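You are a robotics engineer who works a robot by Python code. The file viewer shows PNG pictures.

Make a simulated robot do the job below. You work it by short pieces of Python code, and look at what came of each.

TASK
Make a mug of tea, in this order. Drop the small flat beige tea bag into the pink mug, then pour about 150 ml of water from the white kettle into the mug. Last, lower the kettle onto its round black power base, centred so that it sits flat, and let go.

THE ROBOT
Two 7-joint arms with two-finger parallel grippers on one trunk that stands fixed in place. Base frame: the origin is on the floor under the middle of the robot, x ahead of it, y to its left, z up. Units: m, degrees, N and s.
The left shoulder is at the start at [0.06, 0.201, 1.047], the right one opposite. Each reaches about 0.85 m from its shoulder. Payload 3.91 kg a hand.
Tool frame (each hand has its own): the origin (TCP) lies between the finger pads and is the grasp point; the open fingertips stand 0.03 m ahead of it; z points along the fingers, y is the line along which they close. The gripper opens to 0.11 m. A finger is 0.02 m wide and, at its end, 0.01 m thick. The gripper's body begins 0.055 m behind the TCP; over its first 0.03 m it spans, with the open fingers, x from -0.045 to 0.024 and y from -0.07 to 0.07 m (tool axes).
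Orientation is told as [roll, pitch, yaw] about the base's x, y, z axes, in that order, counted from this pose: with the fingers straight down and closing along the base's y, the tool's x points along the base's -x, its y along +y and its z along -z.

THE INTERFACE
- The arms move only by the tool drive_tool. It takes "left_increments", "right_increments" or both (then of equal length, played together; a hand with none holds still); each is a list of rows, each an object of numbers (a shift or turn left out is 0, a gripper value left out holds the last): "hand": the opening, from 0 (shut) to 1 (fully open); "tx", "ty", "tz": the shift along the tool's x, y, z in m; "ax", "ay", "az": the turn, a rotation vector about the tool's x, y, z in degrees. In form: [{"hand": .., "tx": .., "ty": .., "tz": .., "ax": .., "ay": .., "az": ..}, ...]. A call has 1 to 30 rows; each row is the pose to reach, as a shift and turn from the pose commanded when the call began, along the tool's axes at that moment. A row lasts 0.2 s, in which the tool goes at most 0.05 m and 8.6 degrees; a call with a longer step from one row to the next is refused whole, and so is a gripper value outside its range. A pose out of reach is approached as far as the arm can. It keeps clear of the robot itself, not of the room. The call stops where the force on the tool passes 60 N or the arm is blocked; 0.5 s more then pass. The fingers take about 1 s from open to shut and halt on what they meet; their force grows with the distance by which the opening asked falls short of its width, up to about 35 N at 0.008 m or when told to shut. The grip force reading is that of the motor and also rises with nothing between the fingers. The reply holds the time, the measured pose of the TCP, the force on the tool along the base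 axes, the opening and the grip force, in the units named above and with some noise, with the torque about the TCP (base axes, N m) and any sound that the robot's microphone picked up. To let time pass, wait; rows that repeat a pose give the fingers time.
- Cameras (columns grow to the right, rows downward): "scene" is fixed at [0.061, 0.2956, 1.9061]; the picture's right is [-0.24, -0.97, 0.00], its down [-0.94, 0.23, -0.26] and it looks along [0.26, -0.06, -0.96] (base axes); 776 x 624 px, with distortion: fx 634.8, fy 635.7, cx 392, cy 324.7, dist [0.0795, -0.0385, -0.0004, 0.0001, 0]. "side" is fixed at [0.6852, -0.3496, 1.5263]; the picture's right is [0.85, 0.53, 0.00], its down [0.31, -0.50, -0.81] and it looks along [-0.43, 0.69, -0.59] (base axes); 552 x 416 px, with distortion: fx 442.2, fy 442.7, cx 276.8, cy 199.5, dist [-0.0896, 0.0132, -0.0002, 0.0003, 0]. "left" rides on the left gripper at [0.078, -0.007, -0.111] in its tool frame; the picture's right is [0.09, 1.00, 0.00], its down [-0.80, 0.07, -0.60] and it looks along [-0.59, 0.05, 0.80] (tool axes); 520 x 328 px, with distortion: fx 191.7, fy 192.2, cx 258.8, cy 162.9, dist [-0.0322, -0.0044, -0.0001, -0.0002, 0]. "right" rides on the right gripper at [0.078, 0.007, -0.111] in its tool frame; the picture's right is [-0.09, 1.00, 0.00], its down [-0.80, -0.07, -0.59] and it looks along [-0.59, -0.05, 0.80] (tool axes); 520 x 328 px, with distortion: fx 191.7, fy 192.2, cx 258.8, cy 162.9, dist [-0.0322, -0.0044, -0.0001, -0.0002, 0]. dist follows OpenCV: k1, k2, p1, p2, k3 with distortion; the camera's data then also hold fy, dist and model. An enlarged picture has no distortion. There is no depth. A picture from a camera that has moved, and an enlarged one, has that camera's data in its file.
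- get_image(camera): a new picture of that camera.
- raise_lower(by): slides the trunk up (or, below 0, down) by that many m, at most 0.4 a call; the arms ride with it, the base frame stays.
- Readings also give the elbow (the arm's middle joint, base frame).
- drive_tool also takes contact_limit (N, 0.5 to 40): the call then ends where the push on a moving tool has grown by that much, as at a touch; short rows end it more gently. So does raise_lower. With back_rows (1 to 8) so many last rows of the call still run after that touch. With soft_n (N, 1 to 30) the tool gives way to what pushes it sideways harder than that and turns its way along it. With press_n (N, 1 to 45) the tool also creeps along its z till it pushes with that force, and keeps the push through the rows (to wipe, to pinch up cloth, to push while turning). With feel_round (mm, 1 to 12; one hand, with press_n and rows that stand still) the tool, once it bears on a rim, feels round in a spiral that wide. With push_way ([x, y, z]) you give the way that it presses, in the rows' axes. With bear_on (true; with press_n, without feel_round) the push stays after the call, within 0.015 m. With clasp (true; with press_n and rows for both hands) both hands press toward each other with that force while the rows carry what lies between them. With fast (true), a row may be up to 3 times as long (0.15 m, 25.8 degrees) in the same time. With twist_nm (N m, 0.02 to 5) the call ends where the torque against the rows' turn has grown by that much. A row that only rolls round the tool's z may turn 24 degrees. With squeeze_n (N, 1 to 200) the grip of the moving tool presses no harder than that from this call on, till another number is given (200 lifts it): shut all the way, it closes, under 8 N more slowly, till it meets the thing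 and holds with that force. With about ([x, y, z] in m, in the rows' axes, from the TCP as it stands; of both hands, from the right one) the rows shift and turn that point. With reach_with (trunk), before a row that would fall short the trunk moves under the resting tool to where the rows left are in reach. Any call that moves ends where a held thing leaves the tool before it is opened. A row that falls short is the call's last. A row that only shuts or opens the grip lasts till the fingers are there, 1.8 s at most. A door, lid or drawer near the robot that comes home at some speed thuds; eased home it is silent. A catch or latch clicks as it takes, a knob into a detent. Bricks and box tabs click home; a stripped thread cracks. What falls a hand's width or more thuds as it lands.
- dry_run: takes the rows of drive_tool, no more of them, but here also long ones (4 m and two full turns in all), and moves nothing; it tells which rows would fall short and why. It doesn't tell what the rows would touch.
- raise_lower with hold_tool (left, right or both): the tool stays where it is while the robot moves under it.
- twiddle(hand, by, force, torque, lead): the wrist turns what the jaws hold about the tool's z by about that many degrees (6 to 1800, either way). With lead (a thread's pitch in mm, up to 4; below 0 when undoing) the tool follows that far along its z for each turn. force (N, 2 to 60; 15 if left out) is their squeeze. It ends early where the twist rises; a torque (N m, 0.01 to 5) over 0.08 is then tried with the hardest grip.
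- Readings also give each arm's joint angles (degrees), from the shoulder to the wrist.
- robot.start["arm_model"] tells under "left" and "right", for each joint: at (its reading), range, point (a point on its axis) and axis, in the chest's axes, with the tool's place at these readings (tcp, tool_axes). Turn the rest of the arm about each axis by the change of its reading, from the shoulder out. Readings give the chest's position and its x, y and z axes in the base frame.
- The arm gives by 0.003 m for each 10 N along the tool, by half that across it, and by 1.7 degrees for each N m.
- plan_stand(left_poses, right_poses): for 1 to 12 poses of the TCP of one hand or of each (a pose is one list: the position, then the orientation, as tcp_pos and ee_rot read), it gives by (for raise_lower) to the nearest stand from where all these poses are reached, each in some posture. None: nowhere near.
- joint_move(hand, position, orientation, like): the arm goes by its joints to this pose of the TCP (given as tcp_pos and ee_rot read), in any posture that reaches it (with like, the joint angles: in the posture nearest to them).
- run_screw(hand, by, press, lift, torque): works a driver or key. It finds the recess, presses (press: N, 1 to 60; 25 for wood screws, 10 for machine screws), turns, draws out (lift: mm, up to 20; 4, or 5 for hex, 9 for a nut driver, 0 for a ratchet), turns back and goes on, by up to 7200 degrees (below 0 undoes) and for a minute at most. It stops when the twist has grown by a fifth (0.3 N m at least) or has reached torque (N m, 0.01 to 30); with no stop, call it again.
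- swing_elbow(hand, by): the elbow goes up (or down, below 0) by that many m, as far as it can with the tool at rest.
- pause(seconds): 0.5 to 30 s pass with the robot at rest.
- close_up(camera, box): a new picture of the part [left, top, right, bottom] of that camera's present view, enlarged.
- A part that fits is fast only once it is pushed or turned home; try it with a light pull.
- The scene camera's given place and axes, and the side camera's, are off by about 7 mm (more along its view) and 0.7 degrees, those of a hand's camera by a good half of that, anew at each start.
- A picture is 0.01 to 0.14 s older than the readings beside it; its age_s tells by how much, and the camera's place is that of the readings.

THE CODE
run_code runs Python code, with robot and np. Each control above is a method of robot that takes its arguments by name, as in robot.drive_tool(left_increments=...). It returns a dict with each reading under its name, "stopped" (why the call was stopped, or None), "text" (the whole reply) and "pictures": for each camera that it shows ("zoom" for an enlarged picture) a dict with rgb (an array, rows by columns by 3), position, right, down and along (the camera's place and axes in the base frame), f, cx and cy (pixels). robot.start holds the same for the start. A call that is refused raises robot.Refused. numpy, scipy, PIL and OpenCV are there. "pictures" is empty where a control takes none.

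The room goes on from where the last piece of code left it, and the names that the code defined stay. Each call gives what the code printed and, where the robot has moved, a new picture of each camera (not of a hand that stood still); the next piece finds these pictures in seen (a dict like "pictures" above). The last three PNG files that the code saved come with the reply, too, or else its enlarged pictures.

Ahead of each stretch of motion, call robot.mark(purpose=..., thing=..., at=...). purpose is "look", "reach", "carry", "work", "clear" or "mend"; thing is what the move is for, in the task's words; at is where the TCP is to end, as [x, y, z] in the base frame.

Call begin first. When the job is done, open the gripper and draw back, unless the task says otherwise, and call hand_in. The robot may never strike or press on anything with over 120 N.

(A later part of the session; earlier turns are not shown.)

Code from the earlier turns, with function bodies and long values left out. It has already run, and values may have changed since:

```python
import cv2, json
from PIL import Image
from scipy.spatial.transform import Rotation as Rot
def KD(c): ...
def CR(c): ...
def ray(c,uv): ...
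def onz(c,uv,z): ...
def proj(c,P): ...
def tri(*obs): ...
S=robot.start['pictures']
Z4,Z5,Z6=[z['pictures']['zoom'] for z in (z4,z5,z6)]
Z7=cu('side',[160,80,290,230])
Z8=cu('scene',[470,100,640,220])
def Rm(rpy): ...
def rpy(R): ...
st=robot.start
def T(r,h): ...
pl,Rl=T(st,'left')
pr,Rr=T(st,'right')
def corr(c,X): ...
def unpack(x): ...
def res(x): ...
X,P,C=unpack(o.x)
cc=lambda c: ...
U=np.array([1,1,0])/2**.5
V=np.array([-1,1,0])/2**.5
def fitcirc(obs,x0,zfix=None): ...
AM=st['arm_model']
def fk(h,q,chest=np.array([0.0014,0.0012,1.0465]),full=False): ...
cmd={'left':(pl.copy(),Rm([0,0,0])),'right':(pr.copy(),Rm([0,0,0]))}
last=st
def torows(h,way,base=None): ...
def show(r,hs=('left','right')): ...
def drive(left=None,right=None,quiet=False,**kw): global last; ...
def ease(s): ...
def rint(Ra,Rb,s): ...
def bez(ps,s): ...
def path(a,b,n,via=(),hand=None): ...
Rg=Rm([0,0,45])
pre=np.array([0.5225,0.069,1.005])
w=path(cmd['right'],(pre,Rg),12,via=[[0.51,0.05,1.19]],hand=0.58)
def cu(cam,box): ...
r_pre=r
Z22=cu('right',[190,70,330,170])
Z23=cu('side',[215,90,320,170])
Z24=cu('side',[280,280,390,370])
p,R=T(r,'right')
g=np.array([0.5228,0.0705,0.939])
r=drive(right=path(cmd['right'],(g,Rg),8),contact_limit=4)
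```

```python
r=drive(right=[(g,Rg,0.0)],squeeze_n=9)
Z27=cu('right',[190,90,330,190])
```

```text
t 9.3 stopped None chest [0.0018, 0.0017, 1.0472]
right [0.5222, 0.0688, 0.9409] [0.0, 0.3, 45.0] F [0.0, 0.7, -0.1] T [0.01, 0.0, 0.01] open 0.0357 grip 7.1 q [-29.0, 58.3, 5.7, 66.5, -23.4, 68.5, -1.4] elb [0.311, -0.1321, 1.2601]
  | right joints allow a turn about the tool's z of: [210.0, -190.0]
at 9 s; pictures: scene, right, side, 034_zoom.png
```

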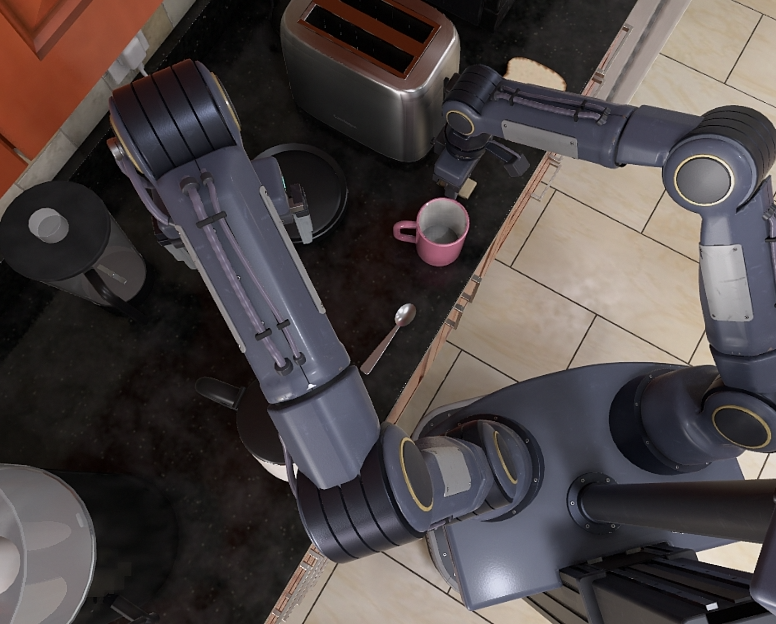

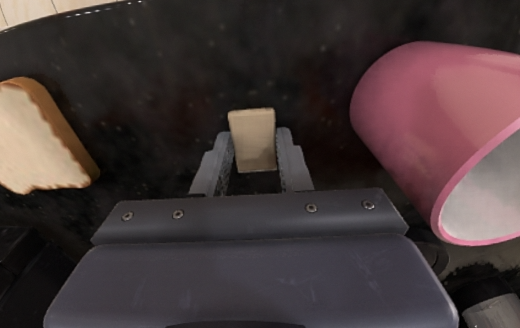

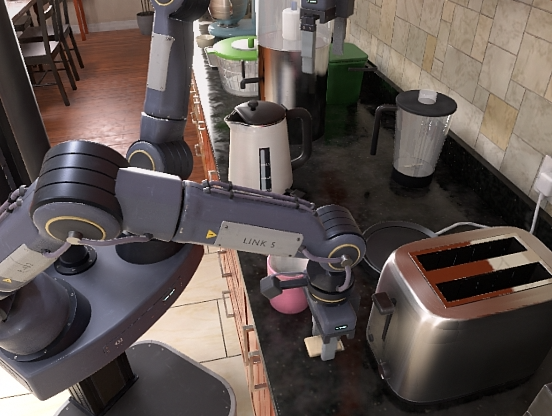

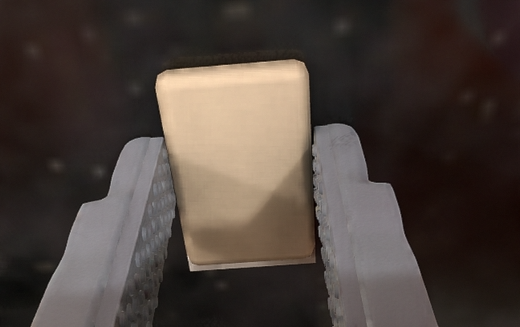

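```python
print(r_pre['pictures'].keys())
c=dict(seen['right']);c['n']='right'
mug=C[0].copy()
print([np.linalg.norm(onz(cc(c),uv,mug[2])[:2]-mug[:2]) for uv in [(519,128),(470,164),(432,222),(470,246),(519,240)]])
def box(x,y,z,n=5): return np.array(np.meshgrid(np.linspace(*x,n),np.linspace(*y,n),np.linspace(*z,n))).reshape(3,-1).T
def toolpts(op):
    h=op/2
    return np.vstack([box((-.01,.01),(h,h+.012),(-.055,.03)),box((-.01,.01),(-h-.012,-h),(-.055,.03)),box((-.027,.027),(-.06,.06),(-.105,-.055)),box((-.05,-.027),(-.017,.017),(-.11,-.065)),box((.06,.1),(-.022,.022),(-.14,-.095)),box((-.04,.04),(-.04,.04),(-.25,-.105))])
tp=np.vstack([toolpts(.036),box((-.03,.03),(-.02,.02),(.022,.031))])
def mugclear(p,R,tp):
    Q=tp@R.T+p;rr=np.linalg.norm(Q[:,:2]-mug[:2],axis=1)
    dr=np.maximum(np.abs(rr-.038)-.0025,0);dz=np.maximum(Q[:,2]-mug[2],0)
    return np.hypot(dr,dz).min()
Rd=Rm([0,-55,45]);print(Rd)
bt=np.array([0,0,.026])
b0=g+Rg@bt;b1=np.array([mug[0]+.0005,mug[1]+.001,1.023])
n=18;w=[]
for i in range(1,n+1):
    s=ease(i/n)
    b=bez([b0,b0+[-.003,-.003,.13],b0+[-.02,0,.16],b1+[0,0,.08],b1],s)
    R=rint(Rg,Rd,ease(np.clip((s-.12)/.8,0,1)))
    w.append((b-R@bt,R))
    print(np.round(b,3),round(mugclear(*w[-1],tp),4),np.round(rpy(R),1))
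print(robot.dry_run(right_increments=torows('right',w))['text'])
```

```text
dict_keys([])
[np.float64(0.033840260637119327), np.float64(0.035836890597829414), np.float64(0.03911761556310611), np.float64(0.04397080839982411), np.float64(0.0527759988442869)]
[[-0.4056 -0.7071  0.5792]
 [-0.4056  0.7071  0.5792]
 [-0.8192 -0.     -0.5736]]
[0.523 0.07  0.918] 0.0089 [ 0.  0. 45.]
[0.522 0.07  0.93 ] 0.0107 [ 0.  0. 45.]
[0.521 0.07  0.948] 0.0256 [ 0.  0. 45.]
[0.52 0.07 0.97] 0.0386 [ 0. -0. 45.]
[0.517 0.071 0.992] 0.0357 [ 0.  -1.1 45. ]
[0.512 0.073 1.014] 0.0309 [-0.  -4.4 45. ]
[0.505 0.076 1.032] 0.0316 [ 0.  -9.9 45. ]
[0.495 0.081 1.048] 0.0373 [  0.  -17.1  45. ]
[0.484 0.088 1.06 ] 0.0388 [ -0.  -25.4  45. ]
[0.472 0.096 1.067] 0.0412 [ -0.  -33.9  45. ]
[0.46  0.105 1.07 ] 0.0412 [ -0.  -41.7  45. ]
[0.448 0.113 1.068] 0.0375 [  0. -48.  45.]
[0.439 0.119 1.063] 0.0306 [  0.  -52.2  45. ]
[0.432 0.124 1.054] 0.022 [  0.  -54.5  45. ]
[0.428 0.127 1.043] 0.0147 [  0. -55.  45.]
[0.426 0.129 1.033] 0.0094 [  0. -55.  45.]
[0.426 0.129 1.026] 0.0074 [  0. -55.  45.]
[0.426 0.129 1.023] 0.0074 [  0. -55.  45.]
every row is in reach
at 9 s; pictures: scene, side
```

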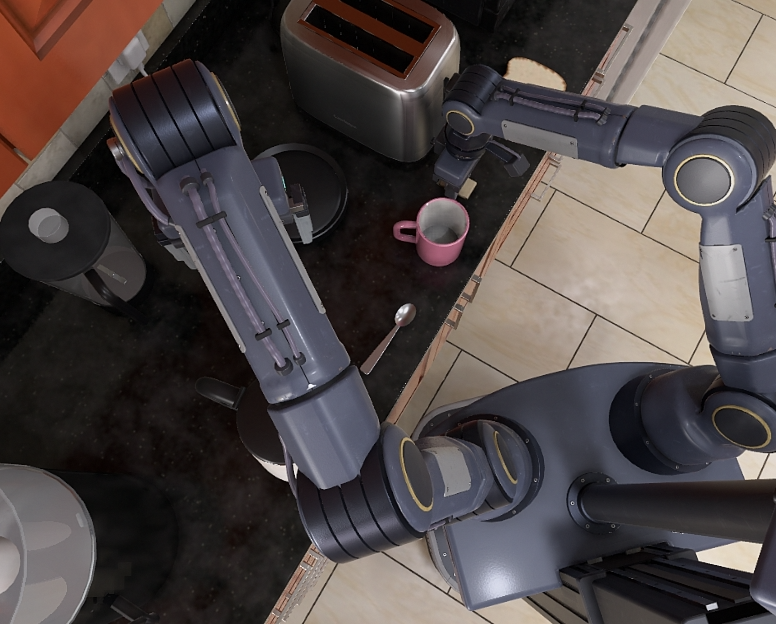

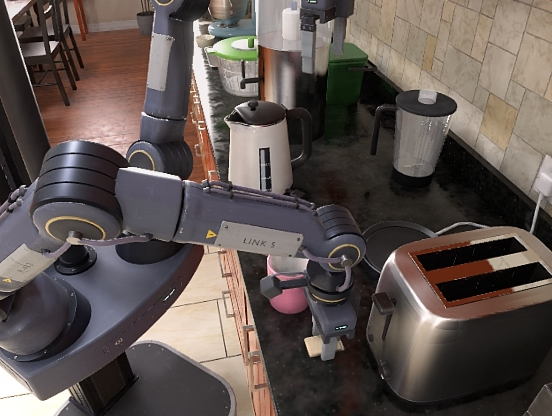

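```python
def circle(c,r,n=72):
    a=np.linspace(0,2*np.pi,n,endpoint=False);return np.array(c[:3])+np.c_[r*np.cos(a),r*np.sin(a),0*a]
def overlay(c,sets,name,scale=2,gamma=1,fix=True):
    im=np.array(c['rgb']).astype(np.uint8)
    if gamma!=1: im=(255*(im/255.)**gamma).astype(np.uint8)
    im=cv2.resize(im,None,fx=scale,fy=scale,interpolation=cv2.INTER_CUBIC)
    c2=cc(c) if fix else c
    for Q,col in zip(sets,[(0,255,0),(0,255,255),(255,255,0),(255,0,0),(255,0,255),(80,80,255)]*4):
        Q=np.atleast_2d(Q);Xc=(Q-c2['position'])@CR(c2).T
        Q=Q[(Xc[:,2]>.01)&(np.hypot(Xc[:,0],Xc[:,1])<2.1*Xc[:,2])]
        if len(Q):
            for u in proj(c2,Q):
                if np.abs(u).max()<5000: cv2.circle(im,(int(round((u[0]+.5)*scale-.5)),int(round((u[1]+.5)*scale-.5))),1,col,-1)
    Image.fromarray(im).save(name)
def gi(cam):
    c=robot.get_image(camera=cam)['pictures'][cam];c['n']=cam;return c
cR=gi('right')
overlay(cR,[circle(mug,.04),circle([mug[0],mug[1],.912],.04)],'o1.png')
```

```text
at 9 s; pictures: o1.png
```

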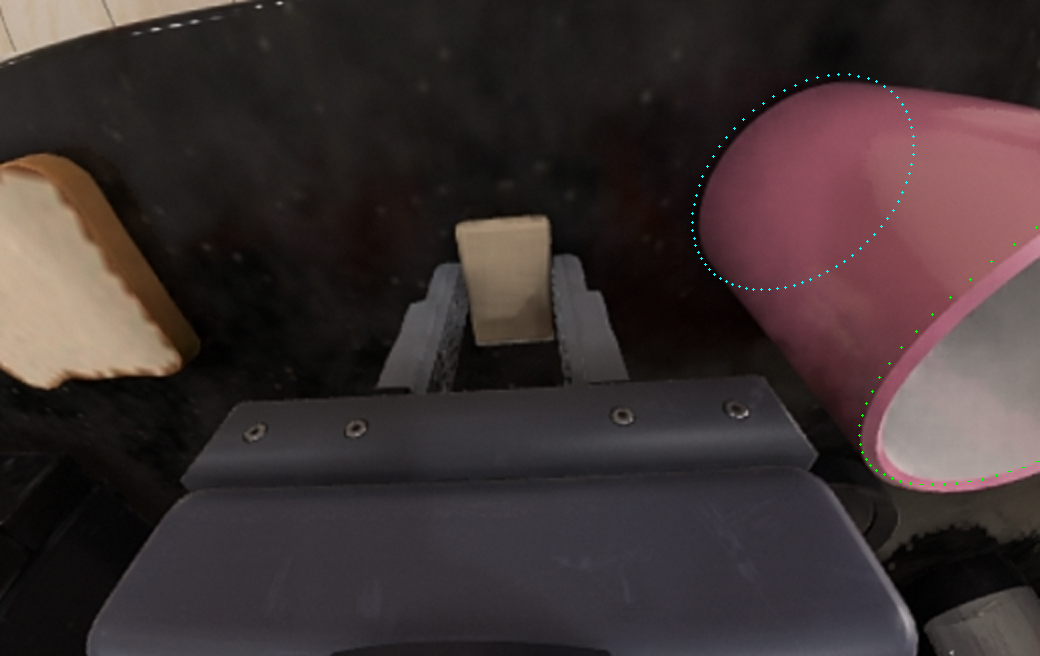

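```python
mug[2]=1.0075
b1=np.array([mug[0]+.001,mug[1]+.0015,1.024])
w=[]
for i in range(1,n+1):
    s=ease(i/n)
    b=bez([b0,b0+[-.003,-.003,.13],b0+[-.02,0,.16],b1+[0,0,.08],b1],s)
    R=rint(Rg,Rd,ease(np.clip((s-.12)/.8,0,1)))
    w.append((b-R@bt,R))
robot.mark(purpose='carry',thing='tea bag',at=list(map(float,w[-1][0])))
r=drive(right=w)
Z28=cu('side',[235,215,345,315]);Z29=cu('scene',[385,165,505,275]);Z30=cu('right',[170,50,350,190])
```

```text
t 13.4 stopped None chest [0.0013, 0.0018, 1.0471]
right [0.4113, 0.1128, 1.042] [-0.3, -54.9, 45.0] F [-0.2, -0.1, -0.4] T [0.03, -0.01, -0.04] open 0.0321 grip 6.3 q [-75.6, 32.5, -38.7, 120.7, -39.1, -11.7, 38.4] elb [0.1049, -0.1343, 1.3743]
  | right joints allow a turn about the tool's z of: [320.0, -90.0]
at 13 s; pictures: scene, right, side, 040_zoom.png, 041_zoom.png, 042_zoom.png
```

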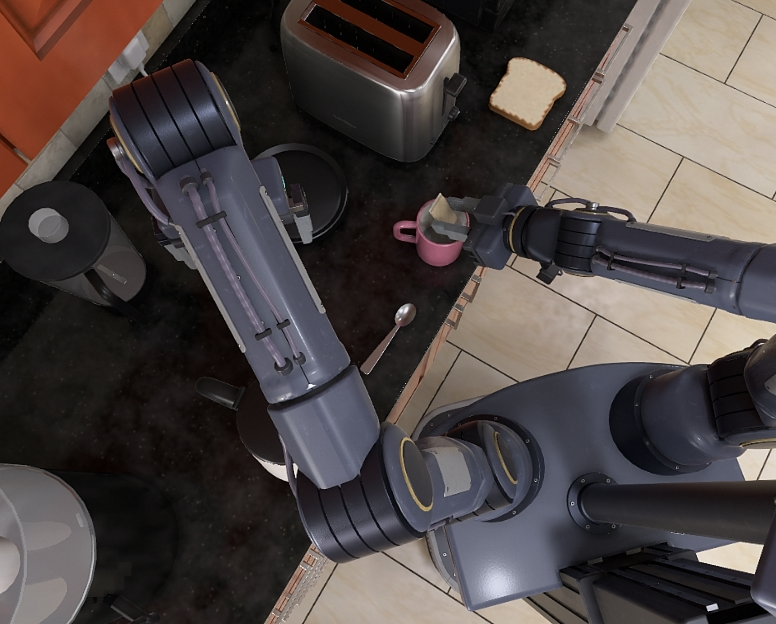

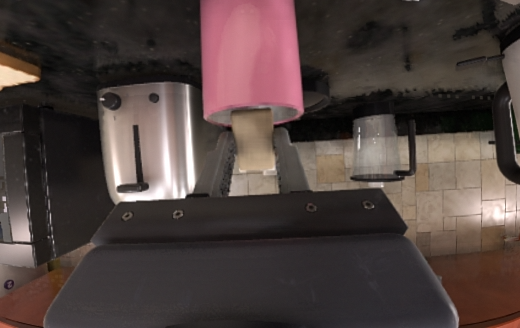

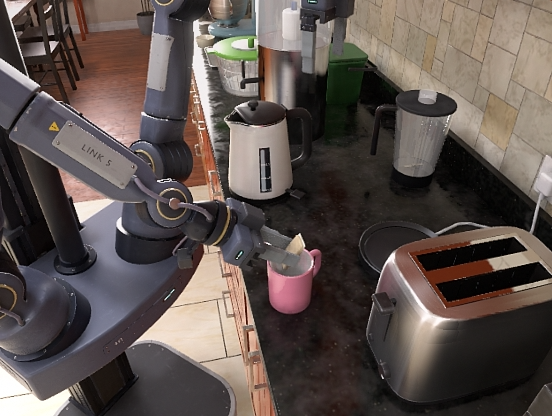

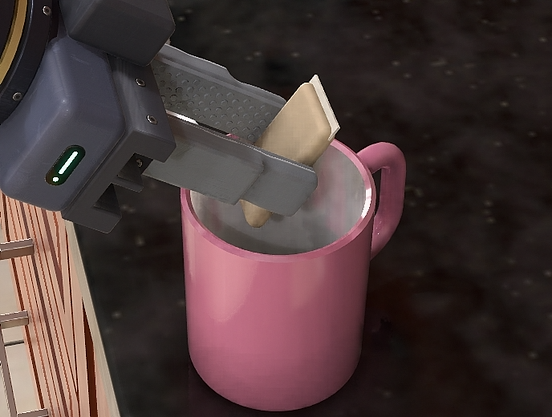

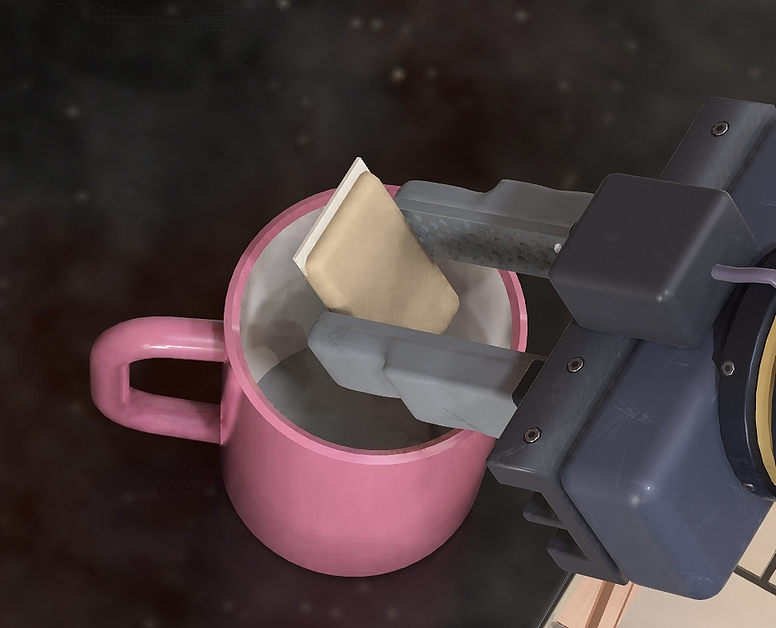

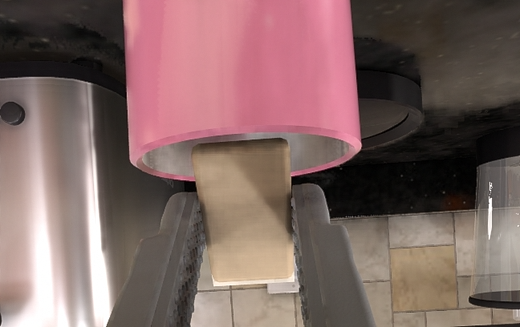

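```python
robot.mark(purpose='clear',thing='tea bag',at=list(map(float,cmd['right'][0])))
r=drive(right=[(*cmd['right'],0.52)])
Z31=cu('scene',[385,165,505,275]);Z32=cu('side',[205,92,335,210]);Z33=cu('right',[400,10,520,200])
```

```text
t 14.4 stopped None chest [0.0014, 0.0019, 1.0471]
right [0.4111, 0.1123, 1.0421] [-0.2, -54.8, 45.0] F [-0.9, 0.6, 0.2] T [-0.04, -0.01, 0.03] open 0.0569 grip 0.1 q [-75.5, 32.4, -38.6, 120.7, -39.2, -11.6, 38.4] elb [0.1043, -0.1369, 1.3765]
  | right joints allow a turn about the tool's z of: [320.0, -90.0]
  | heard: thud
at 14 s; pictures: scene, right, side, 045_zoom.png, 046_zoom.png, 047_zoom.png
```

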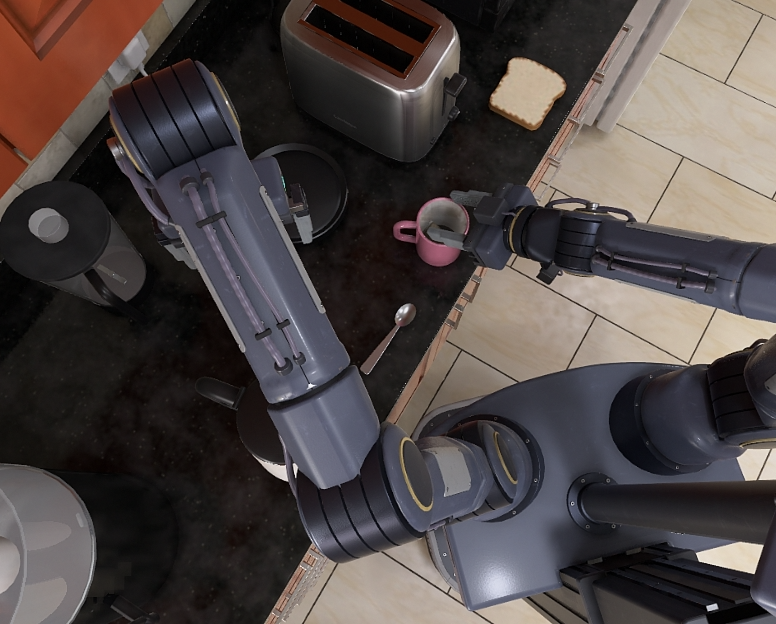

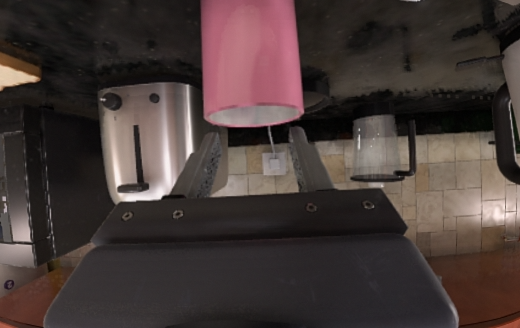

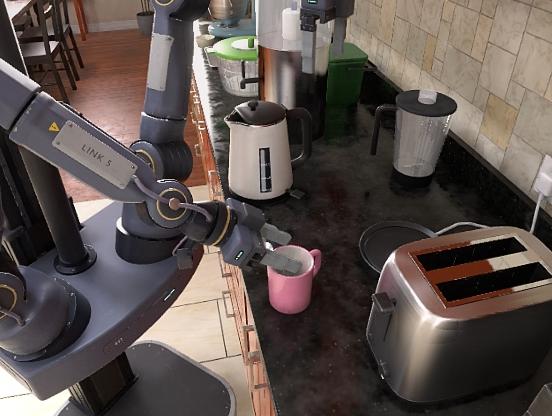

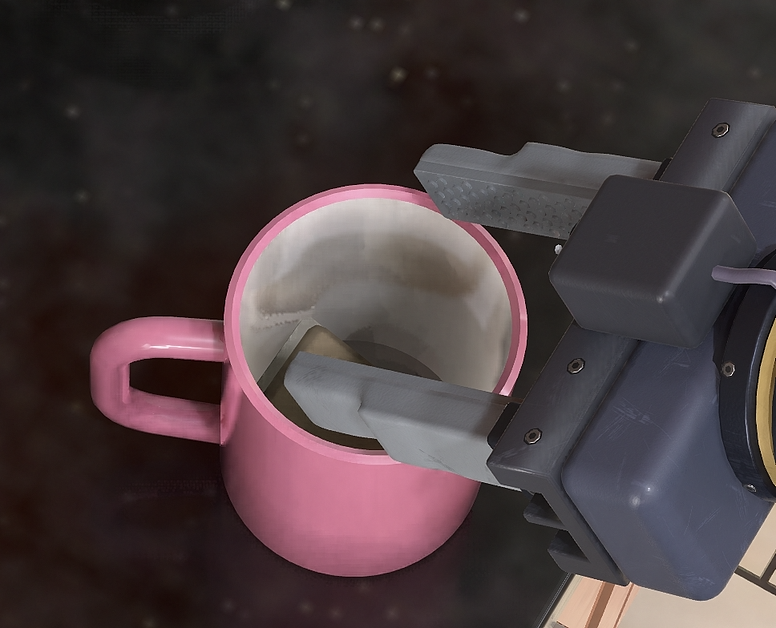

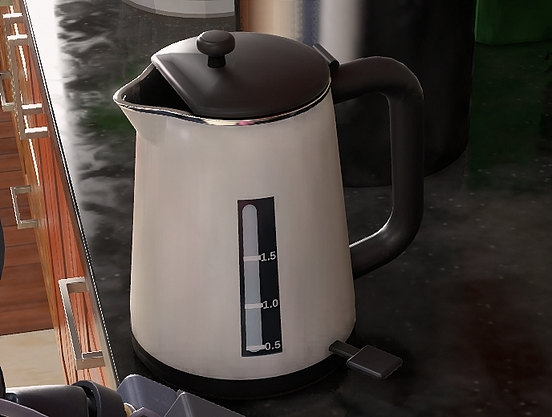

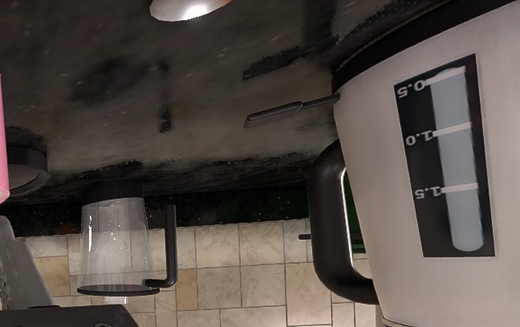

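```python
K0=np.array([0.1815,0.4055,0.909])
print('hinge',onz(cc(Z6),(338,155),1.109),onz(cc(Z6),(302,246),1.109))
for z in (1.085,1.095):
    print([onz(cc(Z6),uv,z) for uv in [(322,161),(195,113),(290,232),(160,184),(138,143)]])
def onplane(c,uv,p0,nrm):
    o,d=ray(c,uv);return o+d*((p0-o)@nrm)/(d@nrm)
for psi in (55,57):
    e=np.array([np.cos(np.radians(psi)),np.sin(np.radians(psi)),0]);nn=np.cross([0,0,1],e)
    def pl_(c,uv): q=onplane(cc(c),uv,K0,nn)-K0;return (round(float(q@e),4),round(float(q[2]),4))
    print(psi,'spout',pl_(Z32,(113,97)),pl_(Z23,(50,152)),'knob',pl_(Z32,(215,40)))
    print(' outer',[pl_(Z32,uv) for uv in [(342,65),(375,57),(405,66),(423,95),(424,150),(423,215),(405,250),(353,279)]])
    print(' inner',[pl_(Z32,uv) for uv in [(335,103),(373,91),(388,102),(390,150),(389,215),(378,232),(350,246)]])
    print(' Z5 outer',[pl_(Z5,uv) for uv in [(380,0),(425,60),(438,100),(410,148),(350,148),(270,82)]])
    print(' Z33 outer',[pl_(Z33,uv) for uv in [(338,137),(310,175),(310,220),(315,270),(340,295),(378,305)]])
```

```text
hinge [0.228  0.4491 1.109 ] [0.2038 0.4645 1.109 ]
[array([0.2326, 0.4588, 1.085 ]), array([0.2569, 0.4941, 1.085 ]), array([0.2135, 0.4723, 1.085 ]), array([0.2377, 0.5083, 1.085 ]), array([0.252 , 0.5128, 1.085 ])]
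[array([0.2304, 0.4568, 1.095 ]), array([0.2544, 0.4917, 1.095 ]), array([0.2115, 0.4702, 1.095 ]), array([0.2355, 0.5057, 1.095 ]), array([0.2495, 0.5101, 1.095 ])]
55 spout (-0.082, 0.1991) (-0.0816, 0.1994) knob (-0.0141, 0.2247)
 outer [(0.0733, 0.1923), (0.097, 0.1936), (0.1195, 0.1832), (0.1342, 0.1595), (0.1373, 0.1174), (0.1394, 0.0653), (0.1263, 0.0394), (0.0853, 0.0251)]
 inner [(0.0687, 0.1661), (0.0964, 0.1695), (0.1079, 0.1593), (0.1108, 0.1228), (0.1121, 0.0715), (0.104, 0.0596), (0.0823, 0.0533)]
 Z5 outer [(0.0673, 0.2225), (0.0923, 0.2243), (0.11, 0.2113), (0.1392, 0.139), (0.1474, 0.024), (0.0903, -0.047)]
 Z33 outer [(0.1119, 0.0339), (0.1386, 0.0632), (0.1403, 0.1114), (0.1371, 0.1658), (0.1148, 0.1899), (0.0857, 0.1952)]
57 spout (-0.0829, 0.2006) (-0.0825, 0.2009) knob (-0.0142, 0.225)
 outer [(0.0745, 0.191), (0.0988, 0.1919), (0.1218, 0.181), (0.1369, 0.1569), (0.14, 0.1145), (0.1422, 0.0621), (0.1287, 0.0363), (0.0869, 0.023)]
 inner [(0.0699, 0.1648), (0.0982, 0.1677), (0.1099, 0.1572), (0.113, 0.1205), (0.1143, 0.0689), (0.1059, 0.0572), (0.0838, 0.0513)]
 Z5 outer [(0.0688, 0.2142), (0.0955, 0.2128), (0.1147, 0.1968), (0.1472, 0.1156), (0.1565, -0.0089), (0.0933, -0.0696)]
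 Z33 outer [(0.1164, 0.0327), (0.1447, 0.0621), (0.1465, 0.1111), (0.1431, 0.1663), (0.1195, 0.1907), (0.0889, 0.1958)]
at 14 s; pictures: none, as the robot has not moved
```

```python
cR=gi('right');cS=gi('side');cT=gi('scene')
Z34=cu('right',[380,150,520,328])
print('sidebox',[Rr.T@(onplane(cc(Z7),uv,pr+Rr@[-.045,0,0],Rr[:,0])-pr) for uv in [(321,197),(361,170),(321,128)]])
p2,R2=T(last,'right')
print('sidebox2',[R2.T@(onplane(cc(Z31),uv,p2+R2@[-.045,0,0],R2[:,0])-p2) for uv in [(611,176),(553,268),(662,296),(724,192)]])
print('cam box',[Rr.T@(onz(cc(Z8),uv,1.215+.14)-pr) for uv in [(532,345),(680,345),(570,386),(680,383)]],[Rr.T@(onz(cc(Z8),uv,1.215+.1)-pr) for uv in [(568,468),(672,462)]])
print('plug',tri((cc(cR),(274,162)),(cc(S['right']),(463,240)),(cc(S['scene']),(127,62))))
print('upstand top',[ (onplane(cc(cR),uv,U*u,U)[2],onplane(cc(cS),(500,177),U*u,U)[2],onplane(cc(cT),(50,177),U*u,U)[2],u) for uv in [(450,132)] for u in (.9,.92,.94,.96)])
for u in (.92,.94,.96): print('cab/wall',u,[onplane(cc(cR),uv,U*u,U) for uv in [(422,258),(515,250)]])
for z in (1.35,1.4,1.45): print('cab edge',z,[(onz(cc(cT),uv,z)@U,onz(cc(cT),uv,z)@V) for uv in [(0,197),(163,0)]])
B=C[1].copy()
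print('base uv',B[:3]@U,B[:3]@V,'mug uv',mug[:3]@U,mug[:3]@V,'kettle uv',K0@U,K0@V)
print('toaster side',[(onz(cc(cT),uv,.92)@U,onz(cc(cT),uv,.92)@V) for uv in [(300,112),(395,160),(425,155)]])
print('toaster top',tri((cc(cT),(300,22)),(cc(cS),(518,232))),tri((cc(cT),(405,78)),(cc(cS),(408,253))))
```

```text
sidebox [array([-0.045 , -0.0181, -0.0614]), array([-0.045 ,  0.0119, -0.0603]), array([-0.045 , -0.0159, -0.0922])]
sidebox2 [array([-0.045 , -0.013 , -0.0624]), array([-0.045 ,  0.0144, -0.062 ]), array([-0.045 ,  0.0166, -0.095 ]), array([-0.045 , -0.0134, -0.0947])]
cam box [array([ 0.0758,  0.0228, -0.1397]), array([ 0.0833, -0.0066, -0.1397]), array([ 0.0865,  0.0182, -0.1397]), array([ 0.0914, -0.0038, -0.1397])] [array([ 0.0878,  0.0065, -0.0997]), array([ 0.092 , -0.0159, -0.0997])]
plug (array([0.781 , 0.5325, 1.0576]), [0.0072, 0.0082, 0.0094])
upstand top [(np.float64(0.9904161686798806), np.float64(1.0158456651922891), np.float64(1.059317282711152), 0.9), (np.float64(0.9889263478291987), np.float64(1.0002982677003915), np.float64(1.0334631979784934), 0.92), (np.float64(0.9874365269785168), np.float64(0.9847508702084941), np.float64(1.007609113245835), 0.94), (np.float64(0.985946706127835), np.float64(0.9692034727165966), np.float64(0.9817550285131762), 0.96)]
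cab/wall 0.92 [array([0.416 , 0.8851, 1.4358]), array([0.1463, 1.1548, 1.4461])]
cab/wall 0.94 [array([0.4192, 0.9101, 1.4473]), array([0.1416, 1.1877, 1.4578])]
cab/wall 0.96 [array([0.4224, 0.9352, 1.4588]), array([0.137 , 1.2207, 1.4696])]
cab edge 1.35 [(np.float64(0.700873469757421), np.float64(0.12770542205506005)), (np.float64(0.6997795136879357), np.float64(-0.12610370838382037))]
cab edge 1.4 [(np.float64(0.6598577055191924), np.float64(0.1316756466739587)), (np.float64(0.6588630887056525), np.float64(-0.0990857482358405))]
cab edge 1.45 [(np.float64(0.6188419412809637), np.float64(0.1356458712928575)), (np.float64(0.617946663723369), np.float64(-0.07206778808786048))]
base uv 0.6427916262377845 -0.15950929520225077 mug uv 0.3913123222879879 -0.2103897400892309 kettle uv 0.41507168055650334 0.15839191898578667
toaster side [(np.float64(0.7200754663766812), np.float64(-0.29675161297681035)), (np.float64(0.5315621166363215), np.float64(-0.3029129825243161)), (np.float64(0.4922481528590254), np.float64(-0.3371396760250219))]
toaster top (array([0.7396, 0.2683, 1.1045]), [0.0021, 0.0021]) (array([0.6098, 0.1409, 1.103 ]), [0.0016, 0.0016])
at 14 s; pictures: 052_zoom.png
```

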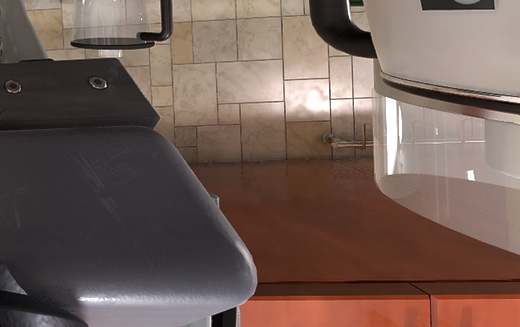

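```python
PSI=55.6
def Rk(psi,tilt=0):  # kettle frame: x toward handle, z up; tilt>0 lowers the spout
    return (Rot.from_euler('z',psi,degrees=True)*Rot.from_euler('y',-tilt,degrees=True)).as_matrix()
def Rgrip(lean,camout):
    l=np.radians(lean);z=np.array([np.sin(l),0,-np.cos(l)]);x=np.array([np.cos(l),0,np.sin(l)])*(1 if camout else -1)
    return np.c_[x,np.cross(z,x),z]
def ik(h,p,R,q0,chest=np.array([0.0014,0.0012,1.0465]),it=60,k=0.0):
    q=np.array(q0,float);rg=np.array(AM[h]['range'])
    for _ in range(it):
        pos,Rt,Ps,As=fk(h,q,chest,True)
        e=np.r_[p-pos,0.3*Rot.from_matrix(R@Rt.T).as_rotvec()]
        if np.linalg.norm(e)<2e-4 and _>2: break
        J=np.vstack([np.cross(As,pos-Ps).T,0.3*As.T])
        free=np.ones(7,bool)
        for _2 in range(3):
            Jf=J*free;dq=Jf.T@np.linalg.solve(Jf@Jf.T+1e-4*np.eye(6),e)
            bad=((q<=rg[:,0]+1)&(dq<0))|((q>=rg[:,1]-1)&(dq>0))
            if not bad.any(): break
            free&=~bad
        dq=np.degrees(dq);m=np.abs(dq).max()
        if m>15:dq*=15/m
        q=np.clip(q+dq,rg[:,0]+1,rg[:,1]-1)
    return q,np.linalg.norm(e)
gk=np.array([.12,0,.143]);sp=np.array([-.082,0,.199])
def follow(h,keys,q,chest=np.array([0.0014,0.0012,1.0465]),n=10):
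    a=fk(h,q,chest)
    for name,b in keys:
        worst=0
        for i in range(1,n+1):
            q,e=ik(h,a[0]+(b[0]-a[0])*i/n,rint(a[1],b[1],i/n),q,chest);worst=max(worst,e)
        Ps=fk(h,q,chest,True)[2]
        print(f'{name:8s}',np.round(q).astype(int),round(worst,3),'elb',np.round(Ps[3],2),'wr',np.round(Ps[5],2),'tcp',np.round(b[0],2));a=b
    return q
for camout in (True,False):
  for ppsi in (80,110):
    G=Rgrip(5,camout);print('camout',camout,'pour psi',ppsi)
    def byk(pos,R,pt=np.zeros(3)): return (np.array(pos)+R@(gk-pt),R@G)
    keys=[('grasp',byk(K0,Rk(PSI))),('lift',byk(K0+[.02,0,.06],Rk(PSI)))]
    e=Rk(ppsi)[:,0]
    for t,zz,bk in ((0,1.14,.07),(30,1.08,.04),(45,1.05,.02),(60,1.04,.02),(75,1.04,.02)):
        keys.append((f'tilt{t}',byk(np.r_[mug[:2],zz]+e*bk,Rk(ppsi,t),sp)))
    keys.append(('base',byk(np.r_[B[:2],.96],Rk(80))))
    follow('left',keys,st['left_joint angles'])
```

```text
camout True pour psi 80
grasp    [  12   -8  -32  104  -22   65 -163] 0.0 elb [0.01 0.31 1.36] wr [0.24 0.49 1.26] tcp [0.25 0.5  1.05]
lift     [  10   -9  -27   94  -22   77 -160] 0.0 elb [0.01 0.31 1.36] wr [0.26 0.49 1.32] tcp [0.27 0.5  1.11]
tilt0    [  -1   19  -17   78  -19   77 -112] 0.0 elb [0.17 0.31 1.35] wr [0.47 0.38 1.29] tcp [0.47 0.4  1.08]
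tilt30   [-21  15 -19  89 -51  78 -86] 0.0 elb [0.14 0.28 1.36] wr [0.45 0.25 1.3 ] tcp [0.47 0.37 1.13]
tilt45   [-30  17 -17  94 -64  86 -73] 0.0 elb [0.15 0.26 1.37] wr [0.43 0.17 1.28] tcp [0.46 0.33 1.15]
tilt60   [-37  21 -17  96 -74  96 -67] 0.0 elb [0.16 0.24 1.37] wr [0.42 0.11 1.27] tcp [0.45 0.29 1.19]
tilt75   [-44  26 -18  96 -83 107 -64] 0.0 elb [0.17 0.21 1.37] wr [0.41 0.05 1.26] tcp [0.45 0.25 1.22]
base     [  13   47   -8   26  -18   99 -122] 0.0 elb [0.3  0.33 1.25] wr [0.59 0.44 1.31] tcp [0.59 0.46 1.1 ]
camout True pour psi 110
grasp    [  12   -8  -32  104  -22   65 -163] 0.0 elb [0.01 0.31 1.36] wr [0.24 0.49 1.26] tcp [0.25 0.5  1.05]
lift     [  10   -9  -27   94  -22   77 -160] 0.0 elb [0.01 0.31 1.36] wr [0.26 0.49 1.32] tcp [0.27 0.5  1.11]
tilt0    [  5  -3  -9 103 -26  77 -79] 0.0 elb [0.04 0.32 1.36] wr [0.34 0.37 1.29] tcp [0.33 0.38 1.08]
tilt30   [ -5   4   3 101 -49  98 -56] 0.0 elb [0.09 0.31 1.36] wr [0.38 0.25 1.3 ] tcp [0.34 0.36 1.13]
tilt45   [-12  13   6  99 -57 112 -47] 0.0 elb [0.14 0.3  1.36] wr [0.41 0.17 1.28] tcp [0.36 0.32 1.15]
tilt60   [-49  24 -34  94 -57 114 -54] 0.0 elb [0.15 0.21 1.37] wr [0.43 0.11 1.27] tcp [0.37 0.29 1.19]
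tilt75   [-63  40 -54  88 -56 114 -64] 0.0 elb [0.16 0.11 1.36] wr [0.45 0.06 1.26] tcp [0.38 0.25 1.22]
base     [   8   48  -27   26   -3   98 -126] 0.0 elb [0.31 0.31 1.25] wr [0.59 0.44 1.31] tcp [0.59 0.46 1.1 ]
camout False pour psi 80
grasp    [ 25  -8 -20 104 -19  64  15] 0.0 elb [0.02 0.3  1.37] wr [0.24 0.49 1.26] tcp [0.25 0.5  1.05]
lift     [ 23  -8 -16  94 -19  76  18] 0.0 elb [0.02 0.3  1.37] wr [0.26 0.49 1.32] tcp [0.27 0.5  1.11]
tilt0    [  9  19  -4  78 -23  78  71] 0.0 elb [0.17 0.33 1.34] wr [0.47 0.38 1.29] tcp [0.47 0.4  1.08]
tilt30   [ -9  15  -4  89 -55  81  96] 0.0 elb [0.14 0.3  1.36] wr [0.45 0.25 1.3 ] tcp [0.47 0.37 1.13]
tilt45   [-18  17  -3  94 -68  89 108] 0.0 elb [0.15 0.28 1.36] wr [0.43 0.17 1.28] tcp [0.46 0.33 1.15]
tilt60   [-26  20  -2  96 -78 100 114] 0.0 elb [0.16 0.26 1.36] wr [0.42 0.11 1.27] tcp [0.45 0.29 1.19]
tilt75   [-33  25  -3  96 -87 112 116] 0.0 elb [0.18 0.23 1.36] wr [0.41 0.05 1.26] tcp [0.45 0.25 1.22]
base     [ 16  47   4  26 -27  99  60] 0.0 elb [0.3  0.34 1.24] wr [0.59 0.44 1.31] tcp [0.59 0.46 1.1 ]
camout False pour psi 110
grasp    [ 25  -8 -20 104 -19  64  15] 0.0 elb [0.02 0.3  1.37] wr [0.24 0.49 1.26] tcp [0.25 0.5  1.05]
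lift     [ 23  -8 -16  94 -19  76  18] 0.0 elb [0.02 0.3  1.37] wr [0.26 0.49 1.32] tcp [0.27 0.5  1.11]
tilt0    [ 17  -3   3 103 -25  76 101] 0.0 elb [0.04 0.31 1.37] wr [0.34 0.37 1.29] tcp [0.33 0.38 1.08]
tilt30   [  6   4  15 101 -50  99 125] 0.0 elb [0.09 0.32 1.36] wr [0.38 0.25 1.3 ] tcp [0.34 0.36 1.13]
tilt45   [ -2  14  18  99 -58 114 134] 0.0 elb [0.14 0.31 1.36] wr [0.41 0.17 1.28] tcp [0.36 0.32 1.15]
tilt60   [-49  24 -34  94 -57 114 126] 0.0 elb [0.15 0.21 1.37] wr [0.43 0.11 1.27] tcp [0.37 0.29 1.19]
tilt75   [-63  40 -54  88 -56 114 116] 0.0 elb [0.16 0.11 1.36] wr [0.45 0.06 1.26] tcp [0.38 0.25 1.22]
base     [  8  48 -27  26  -3  98  54] 0.0 elb [0.31 0.31 1.25] wr [0.59 0.44 1.31] tcp [0.59 0.46 1.1 ]
at 14 s; pictures: none, as the robot has not moved
```

```python
t=robot.get_image(camera='side');print(t.keys(),t['text'])
G=Rgrip(4,False);gk=np.array([.1225,0,.145])
def byk(pos,R,pt=np.zeros(3)): return (np.array(pos)+R@(gk-pt),R@G)
ppsi=82;e=Rk(ppsi)[:,0]
keys=[byk(K0+[0,0,.1],Rk(PSI)),byk(K0,Rk(PSI)),byk(K0+[.02,0,.05],Rk(PSI))]
for t,zz,bk in ((0,1.15,.08),(30,1.10,.04),(45,1.07,.02),(60,1.04,.02),(75,1.04,.02),(30,1.10,.04),(0,1.16,.08)):
    keys.append(byk(np.r_[mug[:2],zz]+e*bk,Rk(ppsi,t),sp))
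keys+=[byk(np.r_[B[:2],.96],Rk(82)),byk(np.r_[B[:2],.92],Rk(82))]
print(robot.dry_run(left_increments=torows('left',keys))['text'])
rp=(np.array([.335,-.03,1.11]),Rm([0,-48,45]))
wr=path(cmd['right'],rp,10,via=[cmd['right'][0]+[-.04,-.04,.05]],hand=1.0)
print(robot.dry_run(right_increments=torows('right',wr))['text'])
print(keys[0][0],rpy(keys[0][1]))
```

```text
dict_keys(['stopped', 'text', 'taken', 'pictures']) taken
every row is in reach
every row is in reach
[0.2507 0.5066 1.154 ] [ 0.  -4.  55.6]
at 14 s; pictures: scene, side
```

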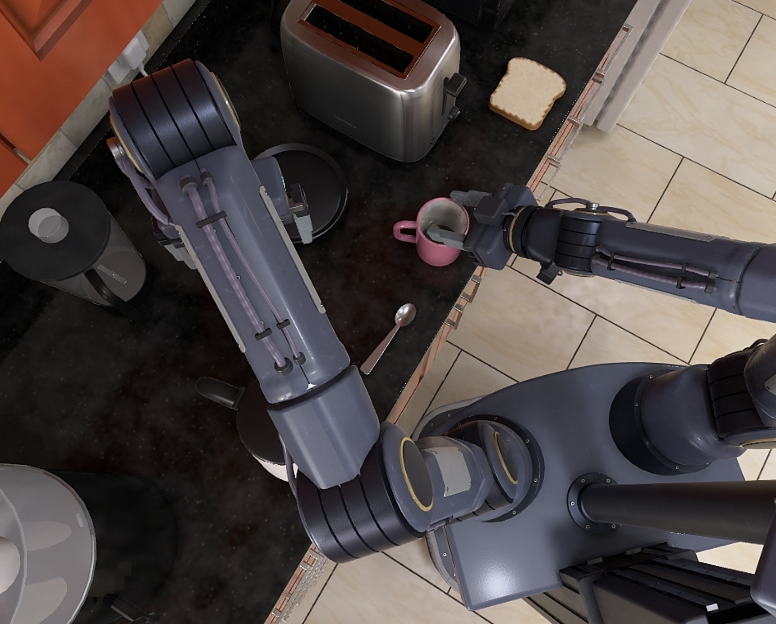

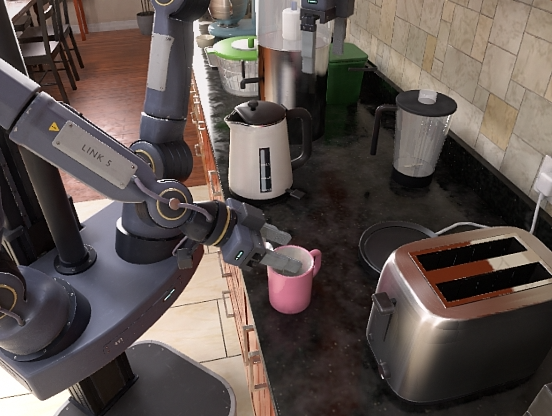

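```python
robot.mark(purpose='clear',thing='tea bag',at=list(map(float,rp[0])))
r=drive(right=wr)
pre=byk(K0+[0,0,.095],Rk(PSI))
robot.mark(purpose='reach',thing='white kettle',at=list(map(float,keys[1][0])))
r=drive(left=path(cmd['left'],pre,13,via=[pre[0]+[0,0,.1]],hand=0.56))
Z35=cu('side',[215,30,355,200]);Z36=cu('left',[150,0,370,170]);Z37=cu('scene',[150,330,330,500])
```

```text
t 17.5 stopped None chest [0.0018, 0.0006, 1.0462]
right [0.3351, -0.0301, 1.1107] [0.2, -48.0, 44.9] F [-0.5, 0.7, -0.2] T [0.02, 0.0, 0.01] open 0.1101 grip 0.1 q [-59.9, -10.2, -19.9, 131.5, -26.4, 24.7, 9.1] elb [0.0288, -0.3635, 1.3447]
  | right joints allow a turn about the tool's z of: [250.0, -220.0]
t 21.2 stopped None chest [0.0015, 0.0007, 1.0462]
left [0.2488, 0.5042, 1.1496] [0.3, -4.0, 55.6] F [-0.3, -0.6, -0.2] T [-0.01, 0.04, 0.02] open 0.0617 grip 0.1 q [23.0, -10.9, -15.6, 89.9, -19.8, 83.9, 15.7] elb [0.0043, 0.2917, 1.3662]
  | left joints allow a turn about the tool's z of: [220.0, -160.0]
at 21 s; pictures: scene, right, left, side, 059_zoom.png, 060_zoom.png, 061_zoom.png
```

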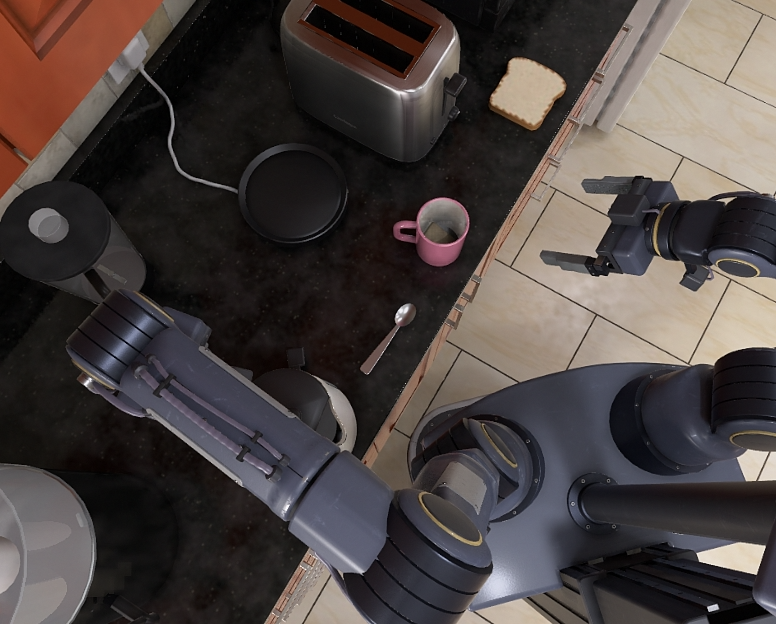

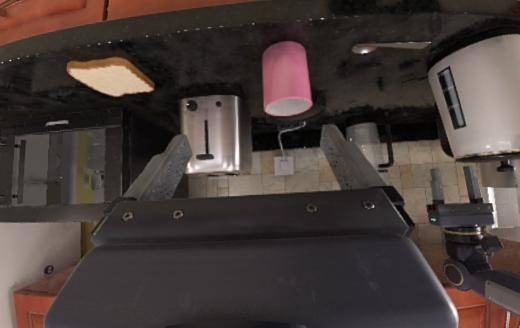

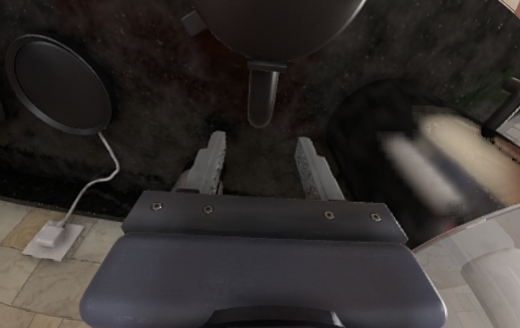

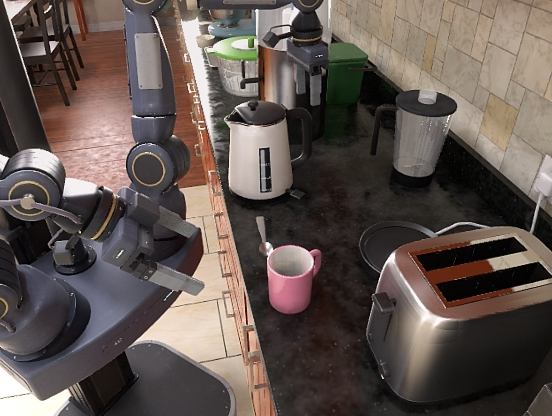

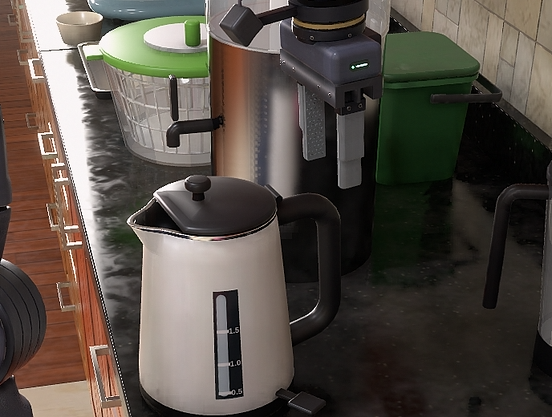

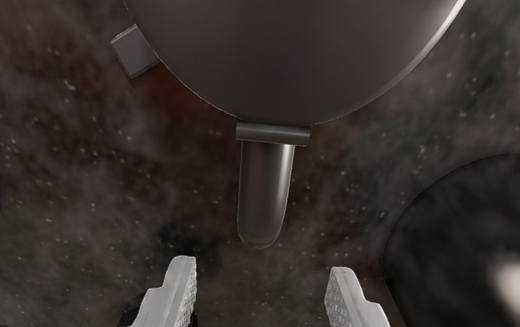

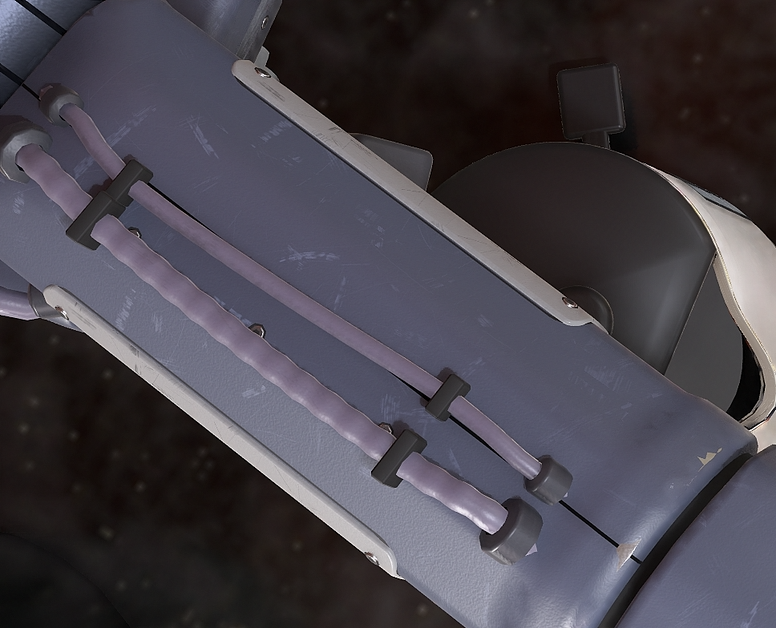

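```python
hl=np.array([(0.065,0.179),(0.085,.181),(0.097,0.181),(.107,.177),(0.1155,0.171),(0.122,0.161),(.1245,.15),(0.125,0.12),(.125,.09),(0.125,0.068),(0.116,0.049),(.1,.043),(0.08,0.038)])
hl3=np.c_[hl[:,0],0*hl[:,0],hl[:,1]]
def kmodel(pos,R):
    sets=[circle([0,0,0],.0785),circle([0,0,.0175],.0785),circle([0,0,.196],.063),np.vstack([hl3,[sp],[[-.014,0,.225]]])]
    return [s@R.T+pos for s in sets]
def fingers(p,R,op):
    Q=[[x,s*op/2+s*d,z] for x in (-.01,.01) for s in (-1,1) for d in (0,.01) for z in (.03,)]+[[x,s*.055,-.055] for x in(-.022,.022) for s in (-1,1)]
    return np.array(Q)@R.T+p
p,R=T(last,'left')
overlay(Z35,kmodel(K0,Rk(PSI))+[fingers(p,R,.0617)],'o1.png',gamma=.7)
overlay(Z36,kmodel(K0,Rk(PSI))+[fingers(p,R,.0617)],'o2.png',gamma=.7)
M0side=cu('side',[248,228,340,320]);M0scene=cu('scene',[380,175,510,280]);M0right=cu('right',[230,30,350,150])
Z38=cu('scene',[225,135,365,250]);Z39=cu('left',[0,25,130,145]);Z40=cu('right',[410,20,520,240])
overlay(Z38,[circle(B,B[3])],'o3.png',scale=1,gamma=.6)
```

```text
at 21 s; pictures: o1.png, o2.png, o3.png
```

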